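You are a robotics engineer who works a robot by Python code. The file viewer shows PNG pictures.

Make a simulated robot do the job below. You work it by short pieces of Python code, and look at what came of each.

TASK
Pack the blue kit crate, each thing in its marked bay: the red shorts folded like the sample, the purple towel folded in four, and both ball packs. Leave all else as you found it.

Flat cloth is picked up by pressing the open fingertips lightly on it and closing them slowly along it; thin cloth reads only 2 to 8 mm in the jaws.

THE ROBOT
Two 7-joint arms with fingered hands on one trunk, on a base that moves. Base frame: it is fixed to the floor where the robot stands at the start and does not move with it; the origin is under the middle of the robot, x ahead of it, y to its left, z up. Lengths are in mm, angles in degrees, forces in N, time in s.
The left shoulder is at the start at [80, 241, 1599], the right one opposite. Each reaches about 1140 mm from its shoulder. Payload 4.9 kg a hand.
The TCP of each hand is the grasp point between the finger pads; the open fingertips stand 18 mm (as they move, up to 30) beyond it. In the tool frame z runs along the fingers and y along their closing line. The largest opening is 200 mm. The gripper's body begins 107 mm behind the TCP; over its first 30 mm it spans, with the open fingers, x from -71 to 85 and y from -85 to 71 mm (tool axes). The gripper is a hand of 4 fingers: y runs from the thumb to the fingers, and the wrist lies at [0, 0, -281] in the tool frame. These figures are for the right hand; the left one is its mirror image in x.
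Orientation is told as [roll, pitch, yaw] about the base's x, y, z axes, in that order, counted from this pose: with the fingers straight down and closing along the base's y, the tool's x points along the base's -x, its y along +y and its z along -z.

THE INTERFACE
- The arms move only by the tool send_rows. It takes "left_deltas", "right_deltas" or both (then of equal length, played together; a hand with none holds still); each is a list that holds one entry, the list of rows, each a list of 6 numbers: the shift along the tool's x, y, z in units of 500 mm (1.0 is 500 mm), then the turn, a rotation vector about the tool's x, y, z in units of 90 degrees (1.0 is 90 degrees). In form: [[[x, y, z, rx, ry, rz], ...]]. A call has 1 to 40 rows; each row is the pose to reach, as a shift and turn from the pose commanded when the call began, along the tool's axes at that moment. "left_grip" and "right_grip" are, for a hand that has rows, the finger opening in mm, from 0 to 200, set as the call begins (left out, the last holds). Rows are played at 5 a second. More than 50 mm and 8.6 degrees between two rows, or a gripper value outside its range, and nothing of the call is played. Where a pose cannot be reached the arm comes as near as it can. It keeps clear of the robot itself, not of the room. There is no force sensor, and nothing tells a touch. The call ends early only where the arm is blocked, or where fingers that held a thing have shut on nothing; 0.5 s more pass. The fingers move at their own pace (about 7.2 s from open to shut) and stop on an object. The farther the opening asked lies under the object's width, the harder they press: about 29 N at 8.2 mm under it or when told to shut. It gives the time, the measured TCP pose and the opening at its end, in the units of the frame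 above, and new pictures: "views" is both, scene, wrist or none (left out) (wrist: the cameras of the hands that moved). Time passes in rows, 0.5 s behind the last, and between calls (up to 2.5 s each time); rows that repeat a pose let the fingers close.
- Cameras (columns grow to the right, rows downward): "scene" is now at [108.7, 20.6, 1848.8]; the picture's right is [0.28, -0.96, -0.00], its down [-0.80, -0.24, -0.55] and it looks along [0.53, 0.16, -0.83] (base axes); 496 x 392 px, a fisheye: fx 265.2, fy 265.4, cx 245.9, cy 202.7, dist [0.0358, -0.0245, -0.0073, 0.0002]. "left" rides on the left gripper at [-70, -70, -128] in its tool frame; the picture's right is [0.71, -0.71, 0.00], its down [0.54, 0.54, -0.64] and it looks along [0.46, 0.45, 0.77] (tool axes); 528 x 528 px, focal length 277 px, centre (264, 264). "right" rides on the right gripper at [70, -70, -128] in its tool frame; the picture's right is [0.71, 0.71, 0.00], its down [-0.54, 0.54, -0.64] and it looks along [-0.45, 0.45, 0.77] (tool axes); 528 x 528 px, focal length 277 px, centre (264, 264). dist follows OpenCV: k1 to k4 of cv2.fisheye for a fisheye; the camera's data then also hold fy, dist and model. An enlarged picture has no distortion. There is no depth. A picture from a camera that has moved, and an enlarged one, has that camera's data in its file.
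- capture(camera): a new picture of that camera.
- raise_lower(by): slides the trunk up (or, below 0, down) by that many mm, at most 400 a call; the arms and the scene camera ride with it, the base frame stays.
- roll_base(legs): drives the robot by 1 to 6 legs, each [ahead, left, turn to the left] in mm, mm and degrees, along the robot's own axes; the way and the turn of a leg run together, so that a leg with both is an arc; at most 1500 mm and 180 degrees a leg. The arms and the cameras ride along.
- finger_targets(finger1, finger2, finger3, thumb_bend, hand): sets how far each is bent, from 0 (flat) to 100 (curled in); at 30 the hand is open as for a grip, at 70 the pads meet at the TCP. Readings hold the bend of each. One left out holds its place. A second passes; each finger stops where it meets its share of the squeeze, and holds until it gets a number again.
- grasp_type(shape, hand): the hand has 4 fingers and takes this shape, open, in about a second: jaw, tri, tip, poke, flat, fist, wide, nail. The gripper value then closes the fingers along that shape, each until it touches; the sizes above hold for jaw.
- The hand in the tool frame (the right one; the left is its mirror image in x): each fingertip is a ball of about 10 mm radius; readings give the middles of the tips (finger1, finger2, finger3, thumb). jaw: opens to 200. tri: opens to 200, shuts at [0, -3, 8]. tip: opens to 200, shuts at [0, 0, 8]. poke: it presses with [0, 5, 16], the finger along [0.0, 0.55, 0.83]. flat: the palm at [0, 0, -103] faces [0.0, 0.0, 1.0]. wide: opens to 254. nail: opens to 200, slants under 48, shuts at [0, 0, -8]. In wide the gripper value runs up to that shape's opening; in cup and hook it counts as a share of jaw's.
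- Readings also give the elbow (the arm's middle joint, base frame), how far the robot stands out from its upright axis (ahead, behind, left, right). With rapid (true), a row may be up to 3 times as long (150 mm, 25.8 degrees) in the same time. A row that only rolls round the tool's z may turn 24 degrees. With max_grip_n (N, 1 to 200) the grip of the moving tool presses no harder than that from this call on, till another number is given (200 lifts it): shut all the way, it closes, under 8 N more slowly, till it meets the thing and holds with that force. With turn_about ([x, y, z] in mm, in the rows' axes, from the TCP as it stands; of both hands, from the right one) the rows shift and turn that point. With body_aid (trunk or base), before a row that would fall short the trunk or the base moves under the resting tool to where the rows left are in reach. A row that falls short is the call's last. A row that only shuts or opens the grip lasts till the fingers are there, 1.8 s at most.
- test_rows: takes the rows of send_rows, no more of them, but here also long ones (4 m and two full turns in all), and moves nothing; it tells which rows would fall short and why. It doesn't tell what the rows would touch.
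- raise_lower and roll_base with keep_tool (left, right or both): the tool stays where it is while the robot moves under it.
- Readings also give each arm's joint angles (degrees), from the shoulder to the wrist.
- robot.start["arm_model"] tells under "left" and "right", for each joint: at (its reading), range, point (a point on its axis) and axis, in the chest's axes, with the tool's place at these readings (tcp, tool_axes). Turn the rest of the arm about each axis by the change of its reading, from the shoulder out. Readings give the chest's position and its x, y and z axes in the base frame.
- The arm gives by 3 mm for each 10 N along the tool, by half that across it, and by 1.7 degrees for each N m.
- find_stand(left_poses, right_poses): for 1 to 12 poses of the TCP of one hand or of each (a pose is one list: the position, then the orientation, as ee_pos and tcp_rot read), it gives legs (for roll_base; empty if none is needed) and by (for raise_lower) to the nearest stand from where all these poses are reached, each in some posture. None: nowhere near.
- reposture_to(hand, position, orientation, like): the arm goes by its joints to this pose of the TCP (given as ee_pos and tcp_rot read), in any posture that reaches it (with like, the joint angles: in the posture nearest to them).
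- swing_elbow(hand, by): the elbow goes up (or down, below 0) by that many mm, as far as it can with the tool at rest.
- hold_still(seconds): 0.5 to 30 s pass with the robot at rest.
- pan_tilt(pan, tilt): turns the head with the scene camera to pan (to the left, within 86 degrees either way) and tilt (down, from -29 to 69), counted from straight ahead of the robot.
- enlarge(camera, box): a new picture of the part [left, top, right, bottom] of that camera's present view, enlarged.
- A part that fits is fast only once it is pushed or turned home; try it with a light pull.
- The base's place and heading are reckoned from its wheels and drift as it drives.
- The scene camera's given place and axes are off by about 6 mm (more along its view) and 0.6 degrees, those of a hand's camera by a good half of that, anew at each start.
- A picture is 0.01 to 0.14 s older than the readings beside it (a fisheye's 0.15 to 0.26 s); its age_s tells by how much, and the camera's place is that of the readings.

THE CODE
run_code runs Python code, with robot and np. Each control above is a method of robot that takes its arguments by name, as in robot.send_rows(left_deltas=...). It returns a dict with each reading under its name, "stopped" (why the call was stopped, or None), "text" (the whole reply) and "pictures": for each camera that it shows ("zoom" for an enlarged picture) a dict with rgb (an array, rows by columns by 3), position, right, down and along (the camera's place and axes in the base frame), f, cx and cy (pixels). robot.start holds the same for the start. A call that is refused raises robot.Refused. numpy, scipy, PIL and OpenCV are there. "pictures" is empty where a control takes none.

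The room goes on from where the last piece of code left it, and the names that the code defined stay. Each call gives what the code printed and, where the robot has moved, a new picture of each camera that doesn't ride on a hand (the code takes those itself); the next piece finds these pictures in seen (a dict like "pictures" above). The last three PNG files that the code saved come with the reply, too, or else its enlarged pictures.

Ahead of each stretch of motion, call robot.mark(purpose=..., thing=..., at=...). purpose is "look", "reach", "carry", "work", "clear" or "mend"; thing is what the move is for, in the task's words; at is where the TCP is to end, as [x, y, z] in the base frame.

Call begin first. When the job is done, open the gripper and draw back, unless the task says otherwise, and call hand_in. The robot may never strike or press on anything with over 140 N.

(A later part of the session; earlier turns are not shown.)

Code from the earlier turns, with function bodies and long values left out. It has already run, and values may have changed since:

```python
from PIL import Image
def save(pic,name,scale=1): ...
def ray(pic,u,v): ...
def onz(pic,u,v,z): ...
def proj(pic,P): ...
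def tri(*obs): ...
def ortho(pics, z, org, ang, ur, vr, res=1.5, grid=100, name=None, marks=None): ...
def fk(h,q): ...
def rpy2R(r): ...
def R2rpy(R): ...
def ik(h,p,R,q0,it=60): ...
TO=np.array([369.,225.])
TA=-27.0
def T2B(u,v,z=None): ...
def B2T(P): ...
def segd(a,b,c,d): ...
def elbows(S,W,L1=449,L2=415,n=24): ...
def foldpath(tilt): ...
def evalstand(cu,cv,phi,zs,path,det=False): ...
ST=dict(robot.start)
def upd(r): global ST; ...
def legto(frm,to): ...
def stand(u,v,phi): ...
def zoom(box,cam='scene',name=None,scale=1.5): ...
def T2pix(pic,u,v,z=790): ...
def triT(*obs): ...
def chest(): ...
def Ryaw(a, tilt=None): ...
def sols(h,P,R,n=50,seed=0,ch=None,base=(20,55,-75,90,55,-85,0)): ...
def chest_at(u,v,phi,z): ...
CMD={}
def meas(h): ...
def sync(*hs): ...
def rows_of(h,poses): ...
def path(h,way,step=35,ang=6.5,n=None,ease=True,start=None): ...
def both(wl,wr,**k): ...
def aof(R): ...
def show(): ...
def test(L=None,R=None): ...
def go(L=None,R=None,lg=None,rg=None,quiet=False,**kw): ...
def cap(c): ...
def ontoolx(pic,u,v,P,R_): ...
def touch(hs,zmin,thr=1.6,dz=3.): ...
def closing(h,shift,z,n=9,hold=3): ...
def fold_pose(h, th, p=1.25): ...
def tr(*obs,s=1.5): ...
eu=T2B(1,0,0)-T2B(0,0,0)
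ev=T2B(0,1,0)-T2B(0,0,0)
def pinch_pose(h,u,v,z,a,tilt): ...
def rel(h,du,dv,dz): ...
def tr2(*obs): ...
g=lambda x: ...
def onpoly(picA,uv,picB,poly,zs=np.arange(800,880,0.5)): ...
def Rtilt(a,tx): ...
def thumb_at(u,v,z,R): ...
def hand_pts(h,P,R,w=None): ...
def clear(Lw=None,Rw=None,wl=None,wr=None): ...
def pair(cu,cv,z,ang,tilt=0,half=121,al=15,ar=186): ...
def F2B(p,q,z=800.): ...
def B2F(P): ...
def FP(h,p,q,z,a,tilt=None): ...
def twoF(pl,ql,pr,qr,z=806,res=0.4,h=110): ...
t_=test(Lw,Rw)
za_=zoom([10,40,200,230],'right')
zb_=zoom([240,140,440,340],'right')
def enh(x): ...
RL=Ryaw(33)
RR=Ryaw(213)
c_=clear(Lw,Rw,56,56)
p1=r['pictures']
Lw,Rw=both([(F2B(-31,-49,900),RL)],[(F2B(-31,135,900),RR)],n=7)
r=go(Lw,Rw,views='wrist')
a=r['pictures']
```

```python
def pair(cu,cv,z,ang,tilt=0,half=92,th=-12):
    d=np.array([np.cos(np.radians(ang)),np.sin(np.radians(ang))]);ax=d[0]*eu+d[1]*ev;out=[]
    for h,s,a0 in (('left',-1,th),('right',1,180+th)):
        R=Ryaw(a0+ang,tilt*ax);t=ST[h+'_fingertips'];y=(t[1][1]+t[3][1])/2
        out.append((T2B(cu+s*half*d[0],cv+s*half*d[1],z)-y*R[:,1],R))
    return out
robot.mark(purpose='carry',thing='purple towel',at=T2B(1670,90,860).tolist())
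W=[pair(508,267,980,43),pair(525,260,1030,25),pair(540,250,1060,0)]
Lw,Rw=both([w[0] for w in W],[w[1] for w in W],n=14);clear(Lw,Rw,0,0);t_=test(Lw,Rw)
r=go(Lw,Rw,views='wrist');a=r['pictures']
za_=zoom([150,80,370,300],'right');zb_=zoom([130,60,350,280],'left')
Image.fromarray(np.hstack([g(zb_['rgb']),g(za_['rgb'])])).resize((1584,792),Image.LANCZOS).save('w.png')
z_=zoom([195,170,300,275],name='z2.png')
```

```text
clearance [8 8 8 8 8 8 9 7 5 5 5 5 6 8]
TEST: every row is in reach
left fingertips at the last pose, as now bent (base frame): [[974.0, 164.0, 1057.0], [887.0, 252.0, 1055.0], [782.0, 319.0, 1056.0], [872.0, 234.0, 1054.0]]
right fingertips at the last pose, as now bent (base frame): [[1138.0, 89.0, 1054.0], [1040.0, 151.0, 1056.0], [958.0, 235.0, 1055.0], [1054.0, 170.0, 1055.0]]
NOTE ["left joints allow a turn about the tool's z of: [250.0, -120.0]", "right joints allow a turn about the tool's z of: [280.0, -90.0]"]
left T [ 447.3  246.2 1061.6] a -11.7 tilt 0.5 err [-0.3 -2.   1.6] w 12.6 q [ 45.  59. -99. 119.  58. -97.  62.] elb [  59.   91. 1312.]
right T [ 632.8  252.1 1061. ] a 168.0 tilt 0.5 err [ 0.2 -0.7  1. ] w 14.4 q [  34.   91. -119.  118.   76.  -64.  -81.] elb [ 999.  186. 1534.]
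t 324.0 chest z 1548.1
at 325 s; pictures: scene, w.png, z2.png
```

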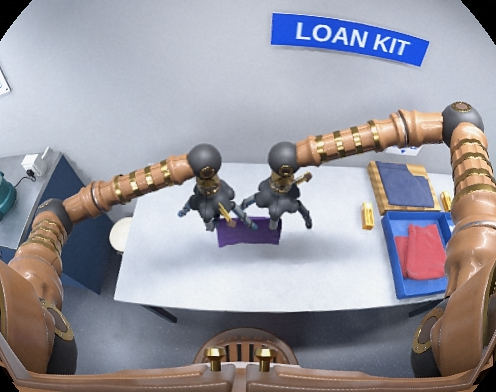

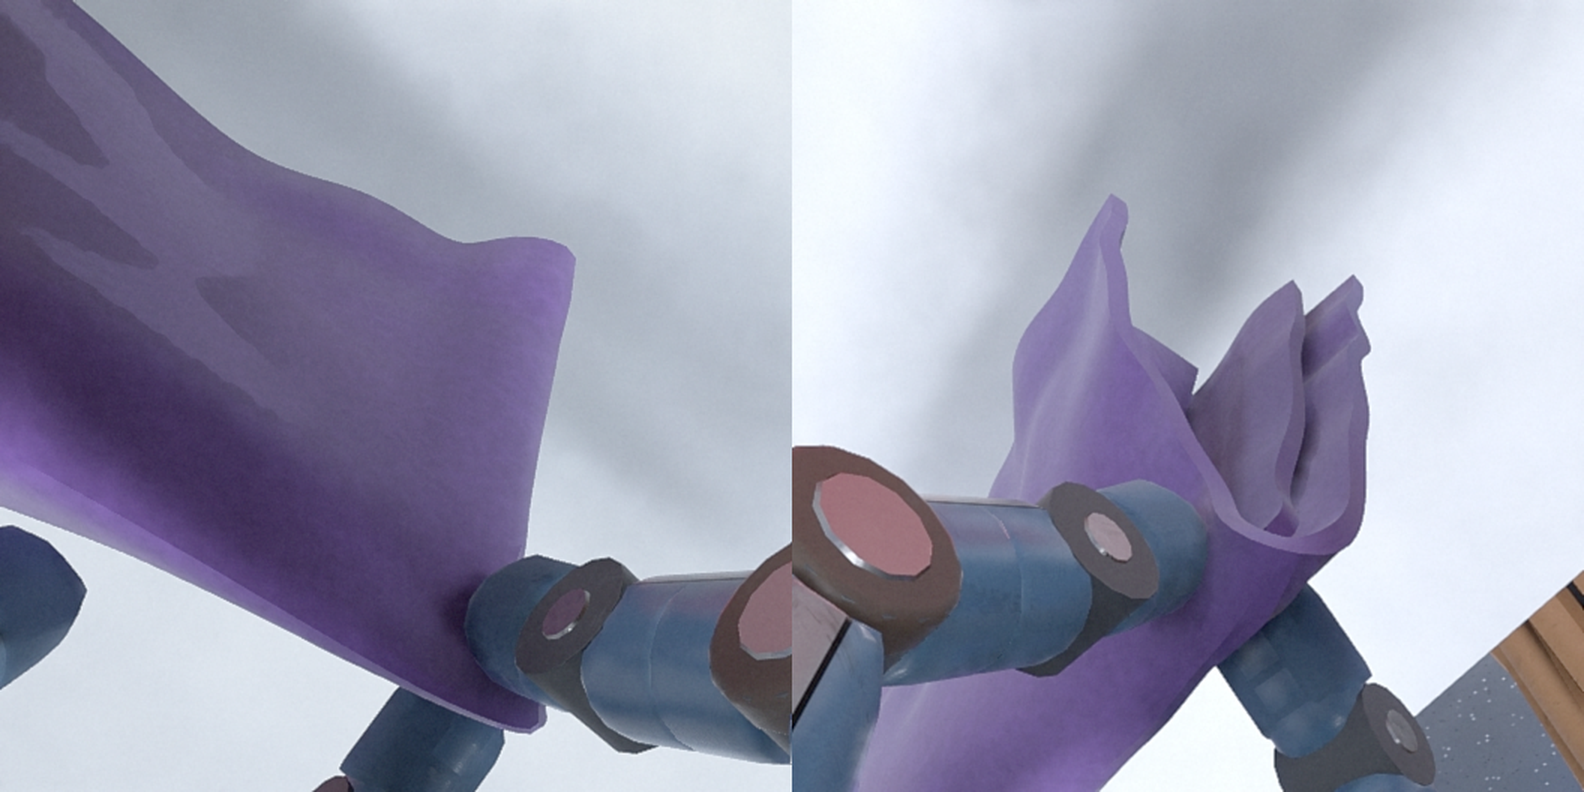

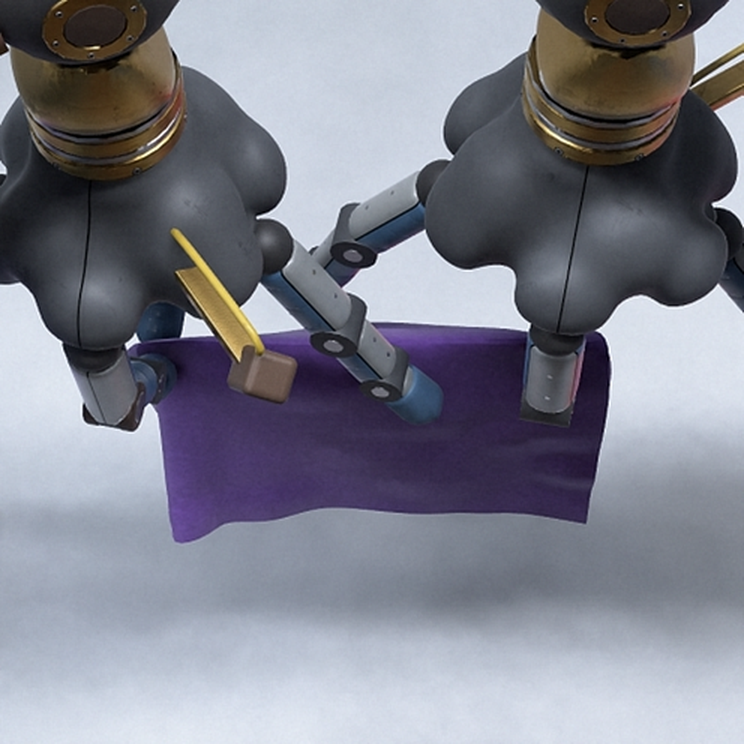

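```python
leg=legto(ST['robot x, y, heading'],stand(1650,-365,0));print(leg)
r=upd(robot.roll_base(legs=[leg]));sync();show();print(B2T(ST['robot x, y, heading']),r['text'][-60:])
S8=r['pictures']['scene'];za=zoom([140,150,340,330],name='z2.png')
a={'left':cap('left'),'right':cap('right')};za_=zoom([150,80,370,300],'right')
Image.fromarray(np.hstack([a['left']['rgb'],a['right']['rgb'],g(za_['rgb'])])).save('w.png')
o=[ortho([p],875,TO,TA,(1400,1900),(-40,480),res=1.1,grid=50) for p in (za,a['left'],a['right'])]
Image.fromarray(np.hstack(o)).save('o.png')
```

```text
[-75.63857539706531, -1107.6132339494836, 0.20000000000000284]
left T [1569.3  175.2 1061.5] a -11.5 tilt 0.4 err [0. 0. 0.] w 12.6 q [ 45.  59. -99. 118.  58. -97.  62.] elb [1181.   18. 1312.]
right T [1754.9  181.8 1060.7] a 168.3 tilt 0.6 err [0. 0. 0.] w 14.4 q [  34.   91. -119.  118.   76.  -63.  -81.] elb [2120.  116. 1534.]
t 331.1 chest z 1548.1
[1662.7 -356.6   63.4] 0.0014], [0.0032, 0.0033, 1.0]]
head pan, tilt: [-0.1, 55.9]
at 332 s; pictures: scene, z2.png, w.png, o.png
```

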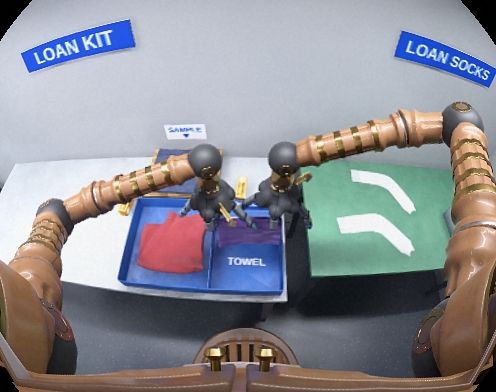

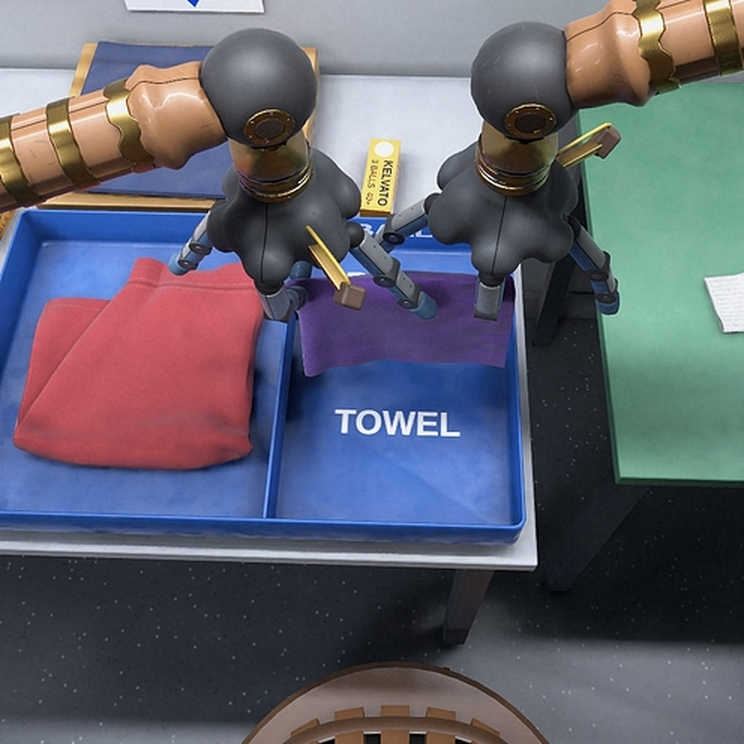

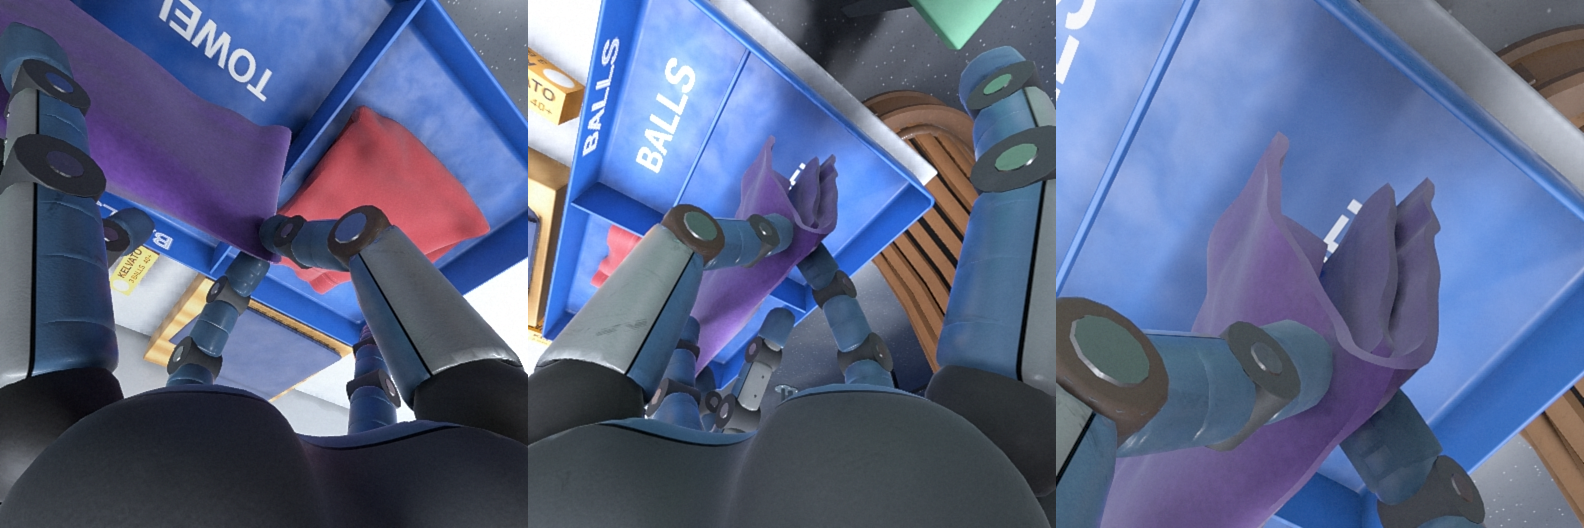

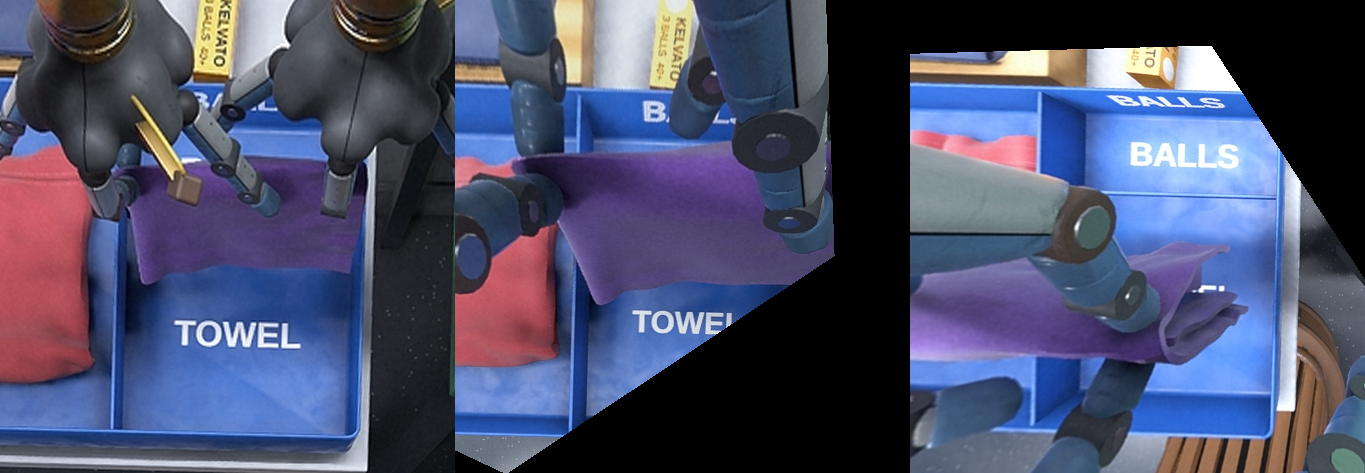

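```python
pl=[(215,1000,0),(230,962,0),(224,946,0),(202,937,2),(172,921,4),(128,887,7),(94,862,8)]
W=[pair(1665,v,z,0,t) for v,z,t in pl]
Lw,Rw=both([w[0] for w in W],[w[1] for w in W],n=20);clear(Lw,Rw,0,0);t_=test(Lw,Rw)
if 'every row is in reach' in t_['text']:
    r=go(Lw,Rw,views='wrist');a=r['pictures'];Image.fromarray(np.hstack([g(a['left']['rgb']),g(a['right']['rgb'])])).save('w.png')
    z_=zoom([190,200,310,320],name='z2.png')
```

```text
clearance [8 8 8 8 8 8 8 8 8 8 8 8 8 8 8 8 8 8 8 8]
TEST: every row is in reach
left fingertips at the last pose, as now bent (base frame): [[1907.0, -484.0, 855.0], [1816.0, -393.0, 858.0], [1715.0, -329.0, 861.0], [1805.0, -413.0, 854.0]]
right fingertips at the last pose, as now bent (base frame): [[2068.0, -558.0, 853.0], [1971.0, -498.0, 856.0], [1887.0, -412.0, 860.0], [1984.0, -477.0, 858.0]]
NOTE ["left joints allow a turn about the tool's z of: [280.0, -140.0]", "right joints allow a turn about the tool's z of: [300.0, -120.0]"]
left T [1572.1   91.3  861.9] a -12.0 tilt 7.8 err [-0.4 -0.3  0.2] w 12.6 q [  54.   48. -126.  113.   29.  -80.   66.] elb [1183.  -68. 1231.]
right T [1755.6   96.6  862.9] a 167.9 tilt 8.0 err [-2.   0.2  0.6] w 14.0 q [  33.   71. -137.  113.   39.  -62.  -63.] elb [2100.   87. 1373.]
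t 336.3 chest z 1548.7
at 336 s; pictures: scene, w.png, z2.png
```

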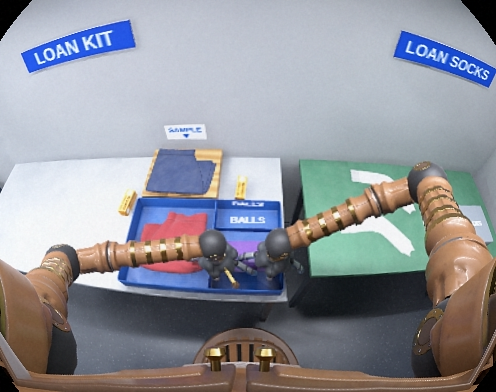

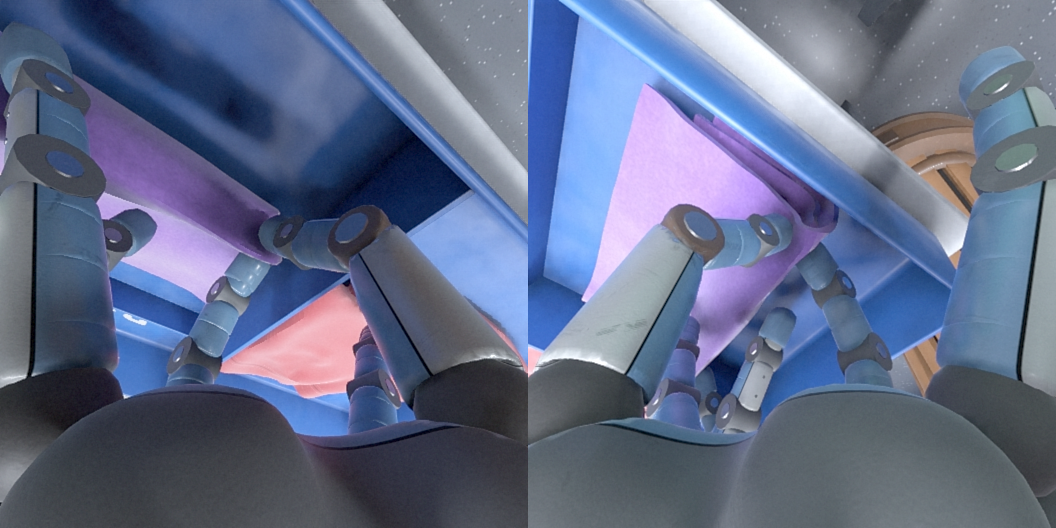

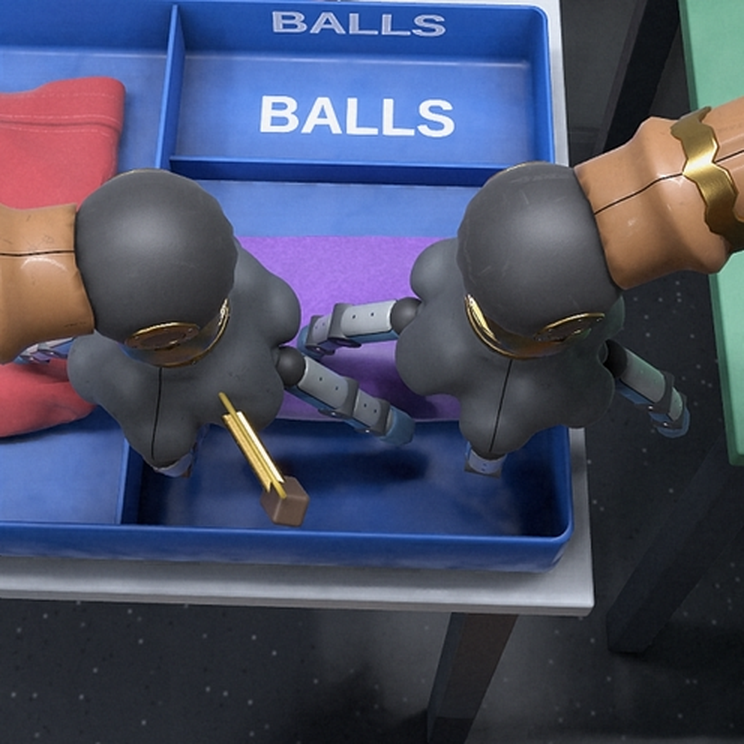

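```python
robot.mark(purpose='clear',thing='purple towel',at=T2B(1670,110,990).tolist())
Lw,Rw=both([rel('left',0,-8,10),rel('left',0,-22,40),rel('left',-25,-15,90),(T2B(1400,130,1000),Ryaw(-12))],[rel('right',0,-8,10),rel('right',0,-22,40),rel('right',25,-15,90),(T2B(1850,200,1000),Ryaw(168))],n=14)
Lw=[CMD['left']]*4+Lw;Rw=[CMD['right']]*4+Rw;clear(Lw,Rw,44,44)
r=go(Lw,Rw,lg=44,rg=44,views='wrist');a=r['pictures'];Image.fromarray(np.hstack([g(a['left']['rgb']),a['right']['rgb']])).save('w.png')
z_=zoom([195,200,305,310],name='z2.png')
```

```text
clearance [  6   6   6   6   6   5   6  16  19  24  32  44  59  82 107 132 157 182]
NOTE ["left joints allow a turn about the tool's z of: [250.0, -150.0]", "right joints allow a turn about the tool's z of: [310.0, -90.0]"]
left T [1398.2  130.3  999.7] a -12.2 tilt 0.3 err [-1.8  0.3 -0.3] w 43.6 q [  70.   66. -115.  123.   56.  -84.   49.] elb [1058. -105. 1347.]
right T [1847.8  200.  1000.9] a 168.2 tilt 0.2 err [-2.2 -0.   0.9] w 44.3 q [  40.   91. -128.  113.   74.  -56.  -90.] elb [2165.   88. 1528.]
t 341.1 chest z 1547.8
at 341 s; pictures: scene, w.png, z2.png
```

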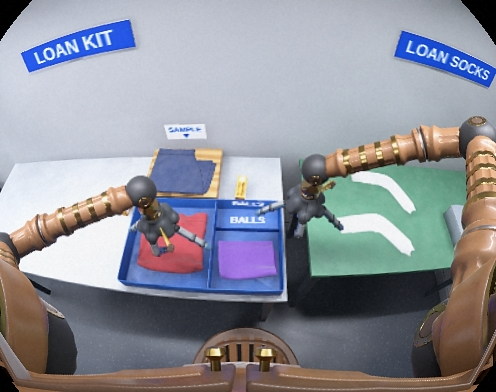

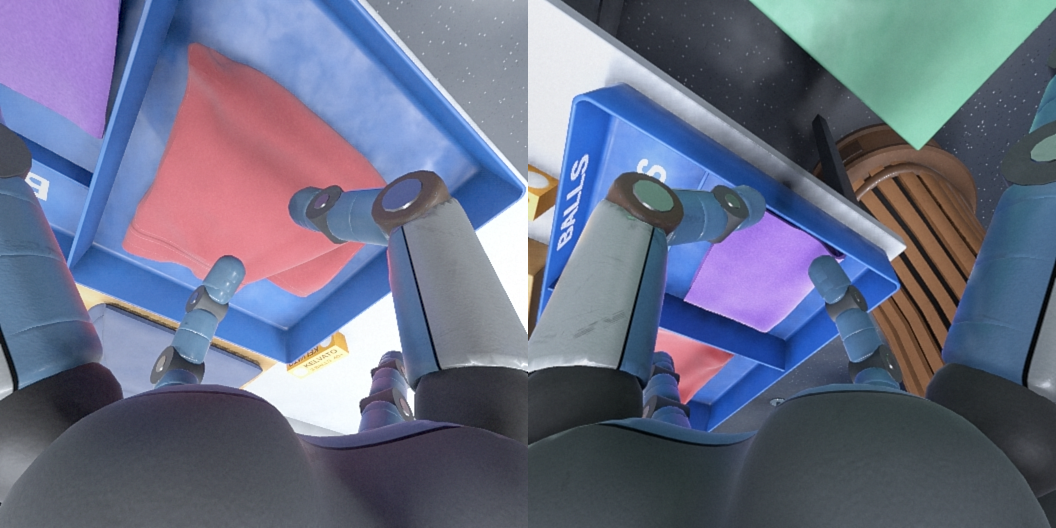

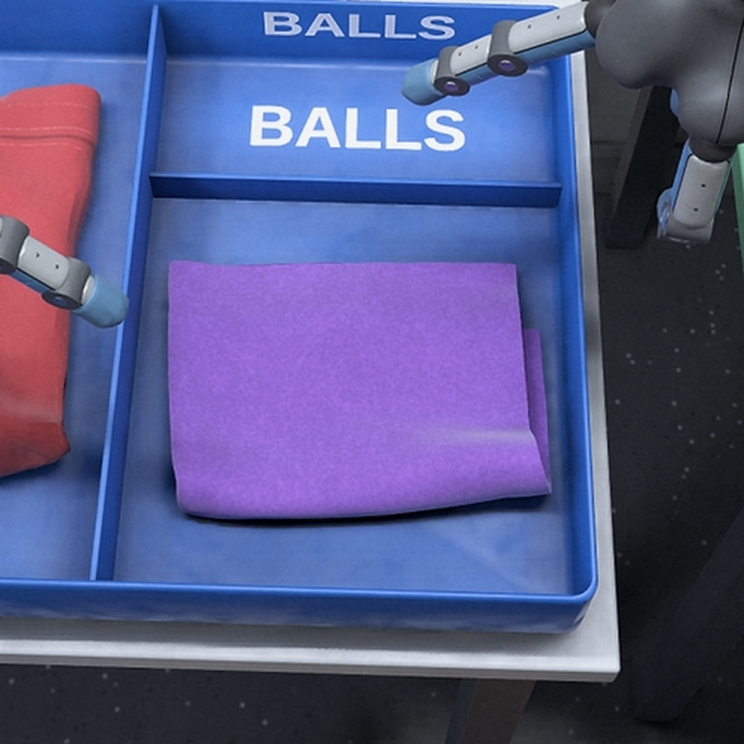

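```python
show()
```

```text
left T [1398.2  130.3  999.7] a -12.2 tilt 0.3 err [-1.8  0.3 -0.3] w 43.6 q [  70.   66. -115.  123.   56.  -84.   49.] elb [1058. -105. 1347.]
right T [1847.8  200.  1000.9] a 168.2 tilt 0.2 err [-2.2 -0.   0.9] w 44.3 q [  40.   91. -128.  113.   74.  -56.  -90.] elb [2165.   88. 1528.]
t 341.1 chest z 1547.8
at 341 s; pictures: none, as the robot has not moved
```

```python
s=cap('scene');save(s,'s.png',2)
a={'left':cap('left'),'right':cap('right')}
Image.fromarray(np.hstack([g(a['left']['rgb']) if 0 else a['left']['rgb'],a['right']['rgb']])).resize((1584,792),Image.LANCZOS).save('w.png')
for P in [T2B(1090,410,840),T2B(1635,480,840),T2B(1670,325,840)]: print(proj(s,P))
```

```text
[124.4 200.2]
[240.7 187.6]
[248.5 217.1]
at 341 s; pictures: s.png, w.png
```

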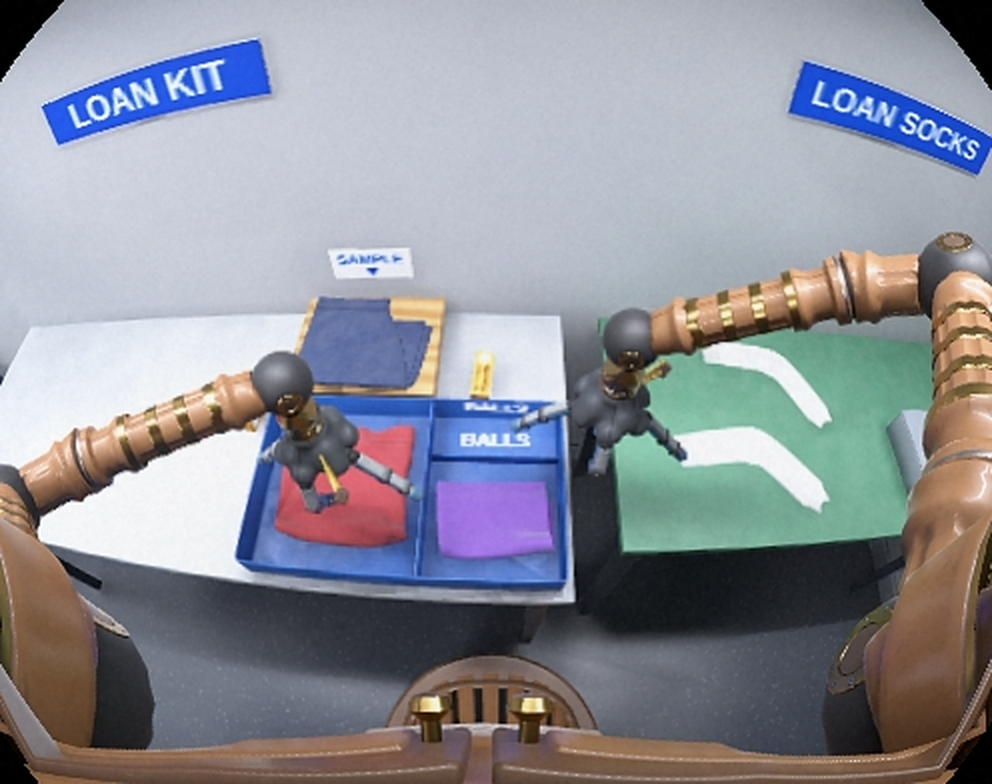

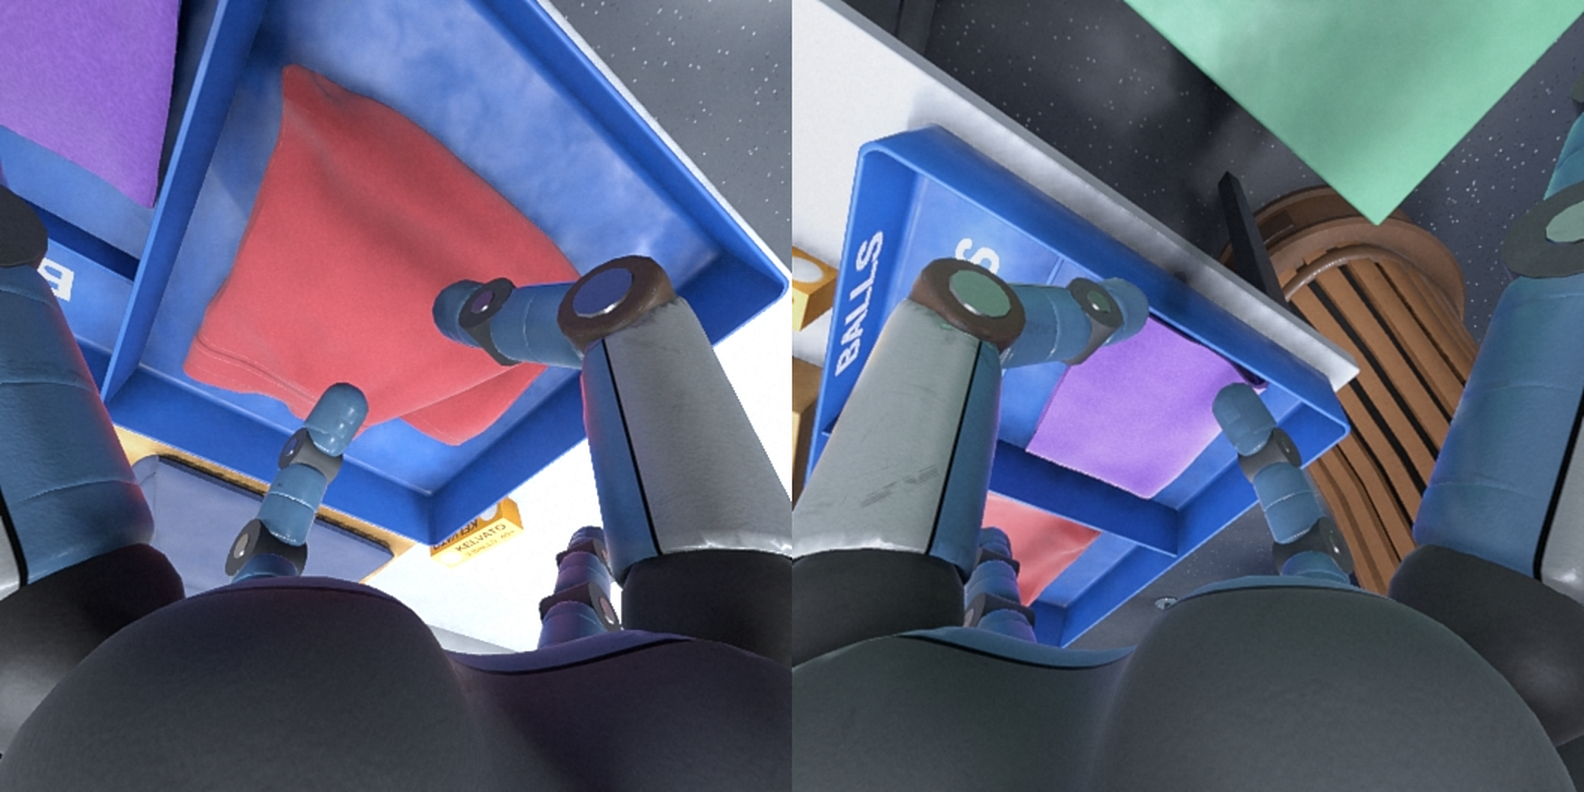

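```python
z2=zoom([205,165,295,245],name='z2.png',scale=2)
zl=zoom([270,315,370,395],cam='left',name='zl.png',scale=1.5)
zt=zoom([205,225,295,300],name='zt.png',scale=2)
print(z2['rgb'].shape,zl['rgb'].shape,zt['rgb'].shape)
```

```text
(496, 496, 3) (528, 528, 3) (496, 496, 3)
at 341 s; pictures: z2.png, zl.png, zt.png
```

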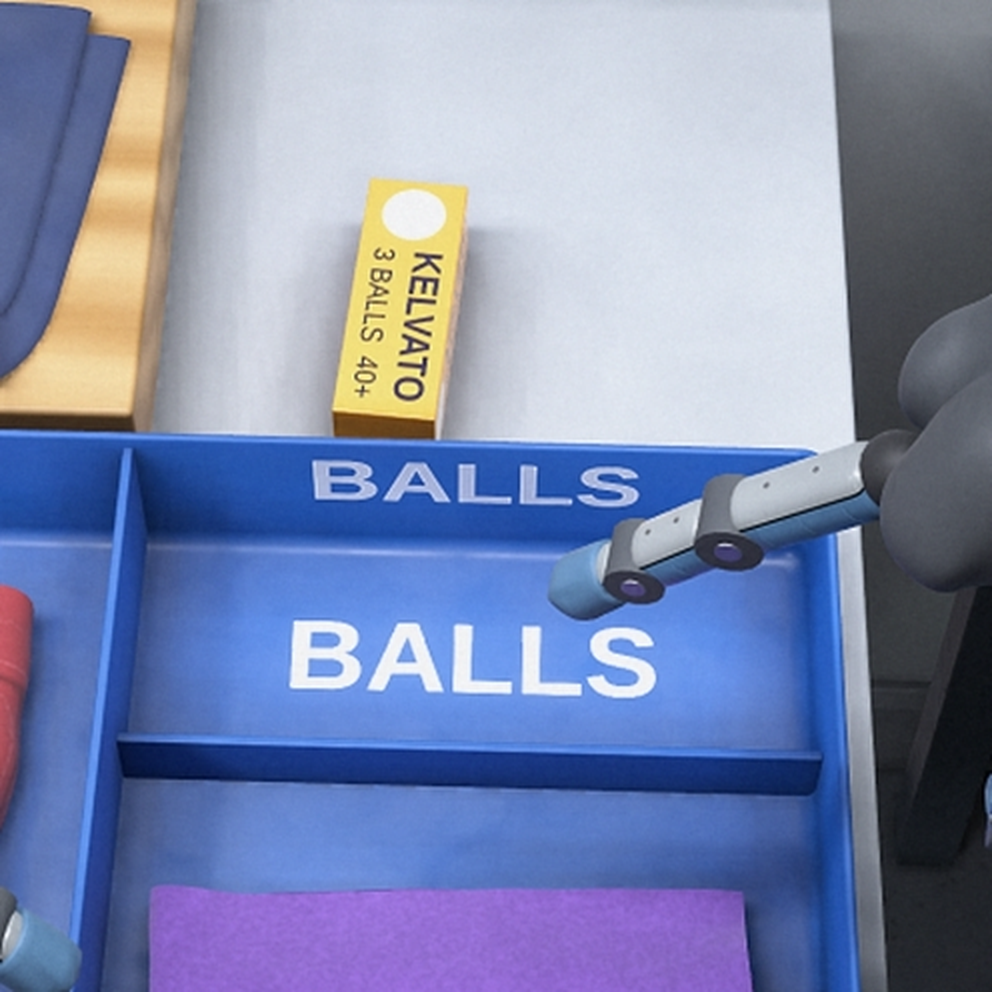

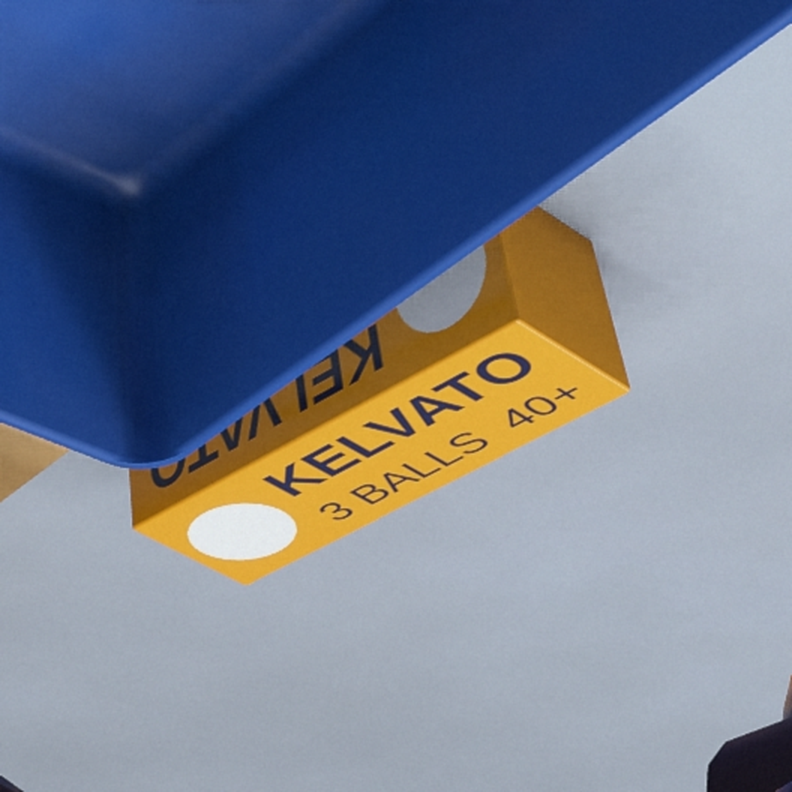

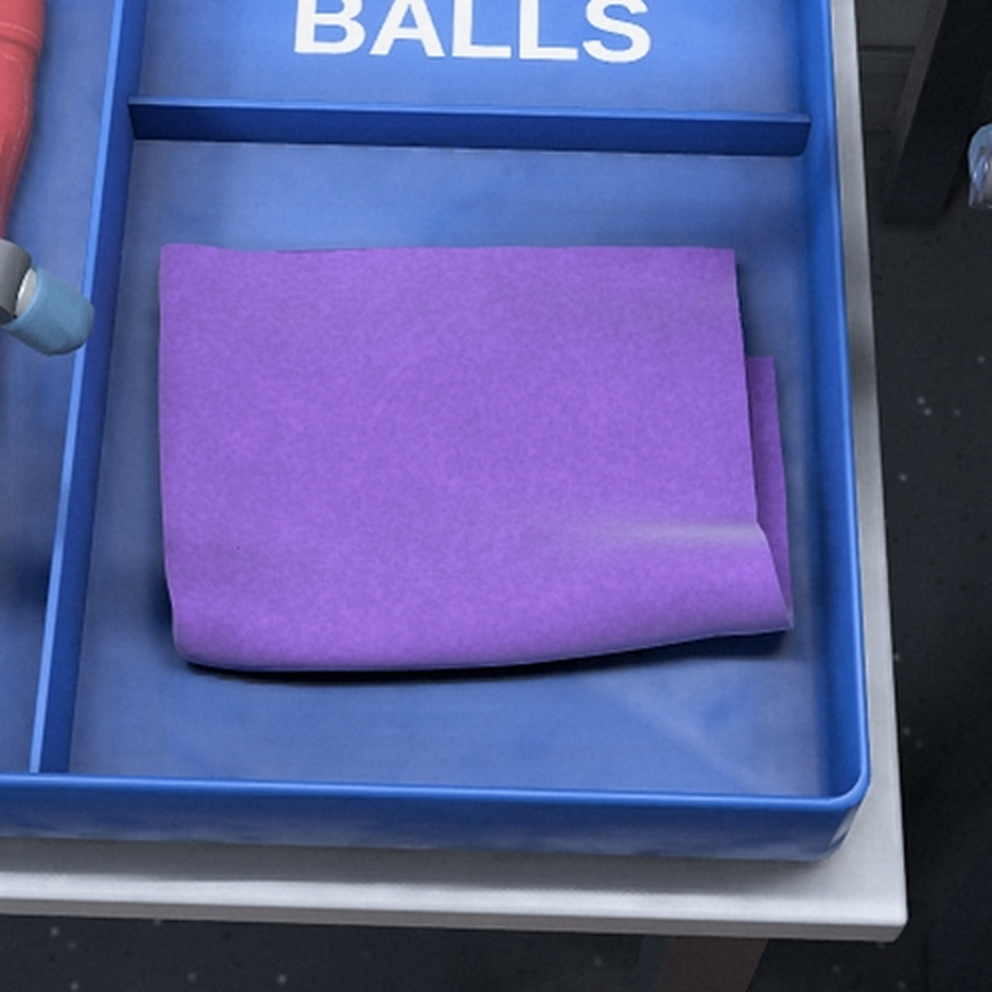

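```python
print('towel')
for nm,(x,y),z in [('top BL',(162,244),814),('top BR',(735,249),814),('low BR',(773,357),810),('FR',(793,628),818),('FL',(178,655),815),('Fmid',(450,668),815),('crease',(758,522),816)]:
    print(nm,B2T(onz(zt,x/2,y/2,z)))
print('pack2')
for (x,y) in [(370,180),(468,186),(435,420),(333,413)]:
    print(B2T(onz(z2,x/2,y/2,844)))
print('pack1')
for (x,y) in [(132,526),(246,584),(630,387),(520,320)]:
    print(B2T(onz(zl,x/1.5,y/1.5,844)))
print('p1 bottom',B2T(onz(zl,591/1.5,240/1.5,802)))
print('bay')
for nm,(x,y),z in [('rim BL',(128,440),875),('rim BR',(815,452),875),('div L top',(120,738),850),('div R top',(820,755),850),('div L bot',(125,776),806),('div R bot',(815,793),806),('floor BL',(148,537),806),('floor BR',(800,555),806),('block corner top',(133,415),860),('block far',(180,0),860)]:
    print(nm,B2T(onz(z2,x/2,y/2,z)))
zr=zoom([150,190,330,350],cam='right',name='zr.png',scale=1.8)
```

```text
towel
top BL [1547.8  226.3  814. ]
top BR [1770.3  225.   814. ]
low BR [1782.8  181.9  810. ]
FR [1782.6   74.8  818. ]
FL [1563.4   65.3  815. ]
Fmid [1660.3   61.   815. ]
crease [1772.6  114.7  816. ]
pack2
[1624.3  544.6  844. ]
[1666.3  541.4  844. ]
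[1653.   419.3  844. ]
[1611.6  422.6  844. ]
pack1
[1133.   458.5  844. ]
[1091.2  465.9  844. ]
[1073.2  344.2  844. ]
[1112.9  337.9  844. ]
p1 bottom [1071.7  345.6  802. ]
bay
rim BL [1533.7  387.8  875. ]
rim BR [1800.9  383.1  875. ]
div L top [1536.2  269.8  850. ]
div R top [1797.4  263.6  850. ]
div L bot [1533.5  277.   806. ]
div R bot [1800.7  270.6  806. ]
floor BL [1535.6  387.   806. ]
floor BR [1801.9  379.3  806. ]
block corner top [1532.8  410.1  860. ]
block far [1539.1  633.7  860. ]
at 341 s; pictures: zr.png
```

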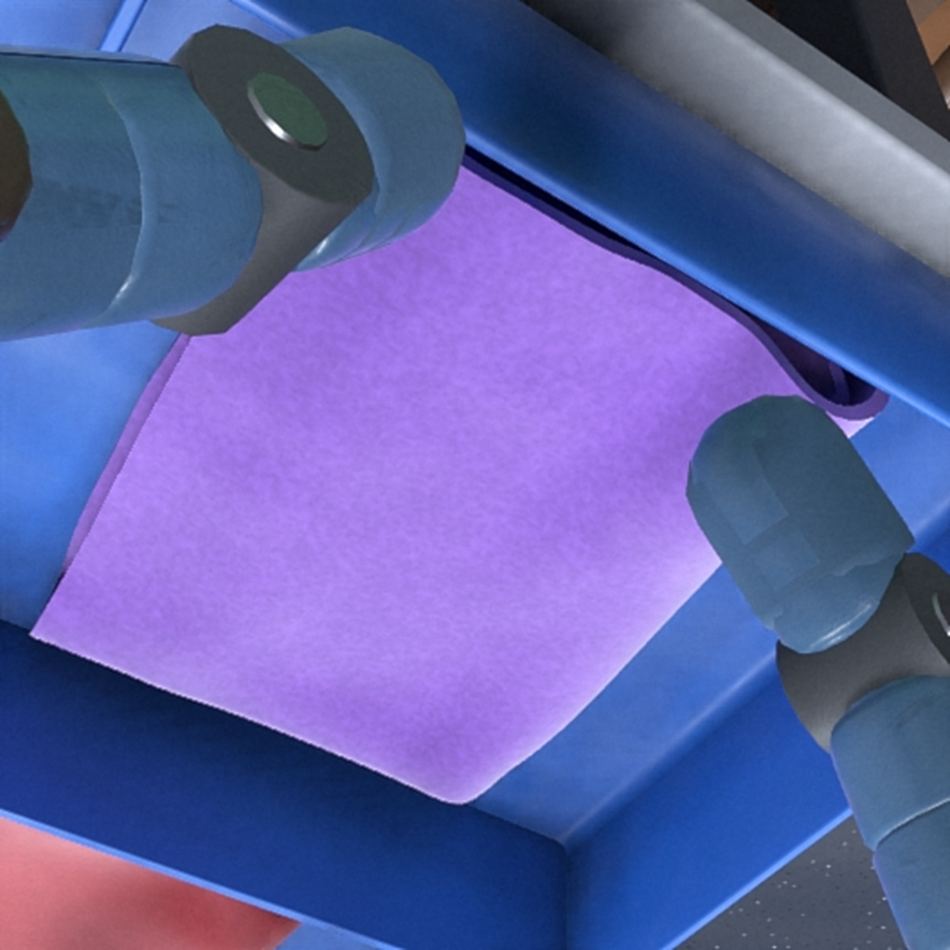

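```python
zl2=zoom([0,0,160,160],cam='left')
zs1=zoom([212,238,252,278]);zs2=zoom([250,238,290,278])
zr2=zoom([265,225,325,285],cam='right');zr3=zoom([150,240,210,310],cam='right')
def gg(x,p=0.6):return (255*(x/255.)**p).astype(np.uint8)
Image.fromarray(np.hstack([gg(zs1['rgb']),gg(zs2['rgb'])])).resize((1600,800),Image.LANCZOS).save('a.png')
Image.fromarray(np.hstack([gg(zr2['rgb']),gg(zr3['rgb'])])).resize((1600,800),Image.LANCZOS).save('b.png')
Image.fromarray(gg(zl2['rgb'],0.8)).resize((900,900),Image.LANCZOS).save('c.png')
```

```text
at 341 s; pictures: a.png, b.png, c.png
```

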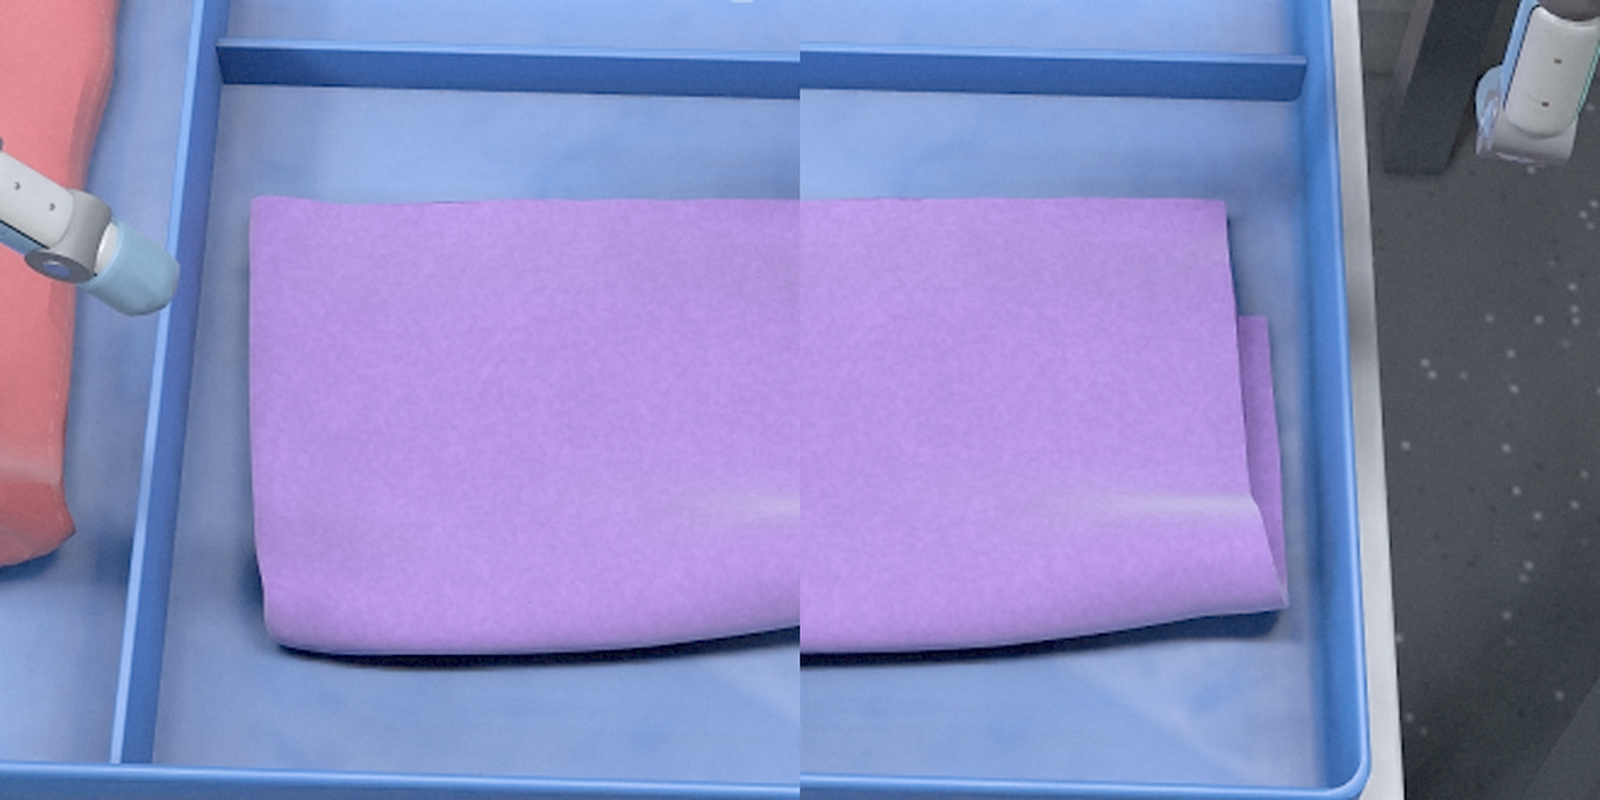

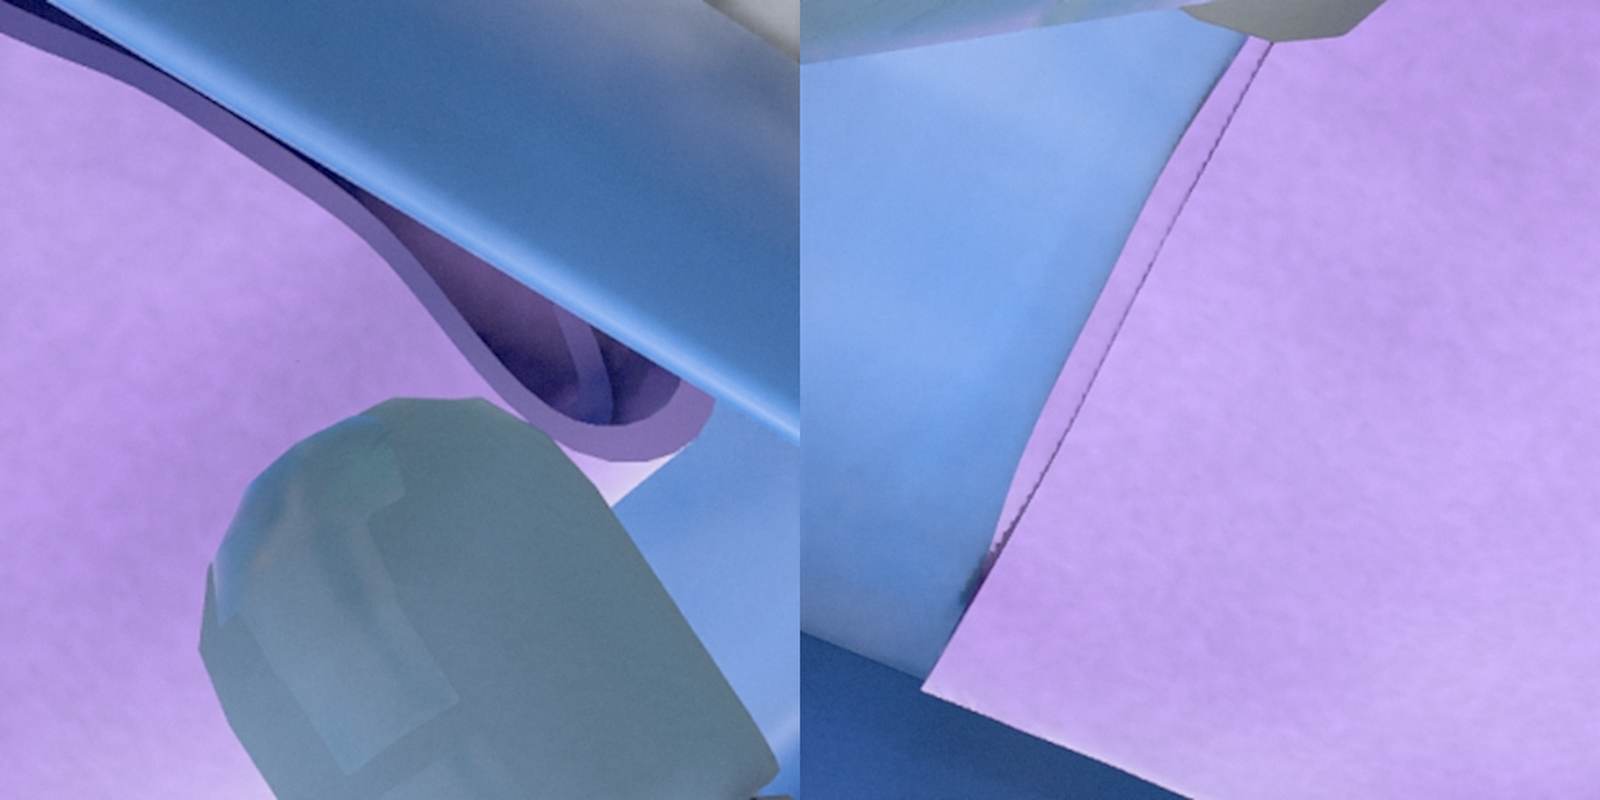

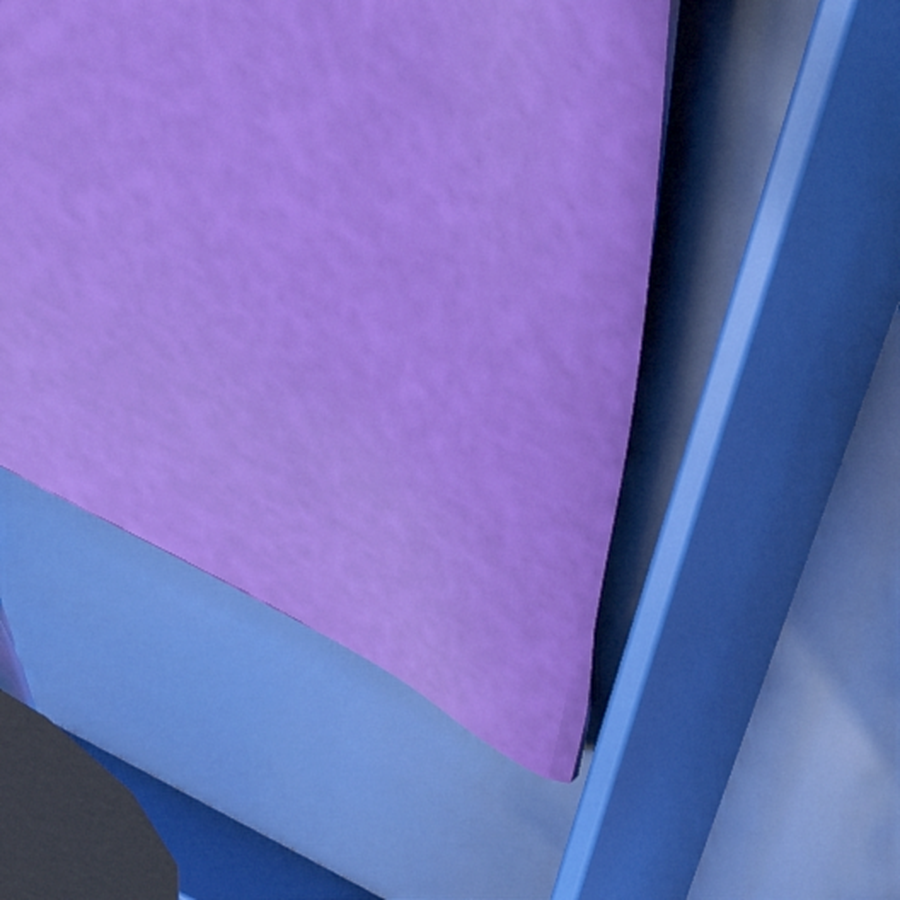

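```python
k=528/900;kr=528/800;ks=496/800
print('BL left+right',tr2((zl2,570*k,783*k),(zr3,(922-800)*kr,688*kr)))
print('BL scene+left',tr2((zl2,570*k,783*k),(zs1,253*ks,197*ks)))
print('BL scene+right',tr2((zr3,(922-800)*kr,688*kr),(zs1,253*ks,197*ks)))
print('crease scene+right',tr2((zr2,362*kr,232*kr),(zs2,(1253-800)*ks,497*ks)))
print('FR scene+right',tr2((zr2,680*kr,450*kr),(zs2,(1287-800)*ks,600*ks)))
for z in (806,810,815,820,825):print(z,'topBR',B2T(onz(zs2,(1225-800)*ks,202*ks,z)),'lowBR',B2T(onz(zs2,(1268-800)*ks,317*ks,z)))
ortho([zr],818,TO,TA,(1520,1820),(20,280),res=0.35,grid=20,name='a.png');
ortho([zt],818,TO,TA,(1520,1820),(20,280),res=0.35,grid=20,name='b.png');
```

```text
BL left+right (array([1549.8,  216.9,  817.1]), [0.6, 0.6])
BL scene+left (array([1549.3,  219.3,  819.4]), [3.8, 3.8])
BL scene+right (array([1550.1,  220.1,  820.2]), [3.1, 3.1])
crease scene+right (array([1772.3,  107.1,  831.5]), [1.0, 1.0])
FR scene+right (array([1777.6,   69.7,  844.3]), [1.8, 1.8])
806 topBR [1770.8  228.2  806. ] lowBR [1783.7  183.4  806. ]
810 topBR [1770.3  226.3  810. ] lowBR [1783.2  181.6  810. ]
815 topBR [1769.8  223.9  815. ] lowBR [1782.5  179.5  815. ]
820 topBR [1769.2  221.5  820. ] lowBR [1781.9  177.3  820. ]
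825 topBR [1768.6  219.1  825. ] lowBR [1781.3  175.2  825. ]
at 341 s; pictures: a.png, b.png
```

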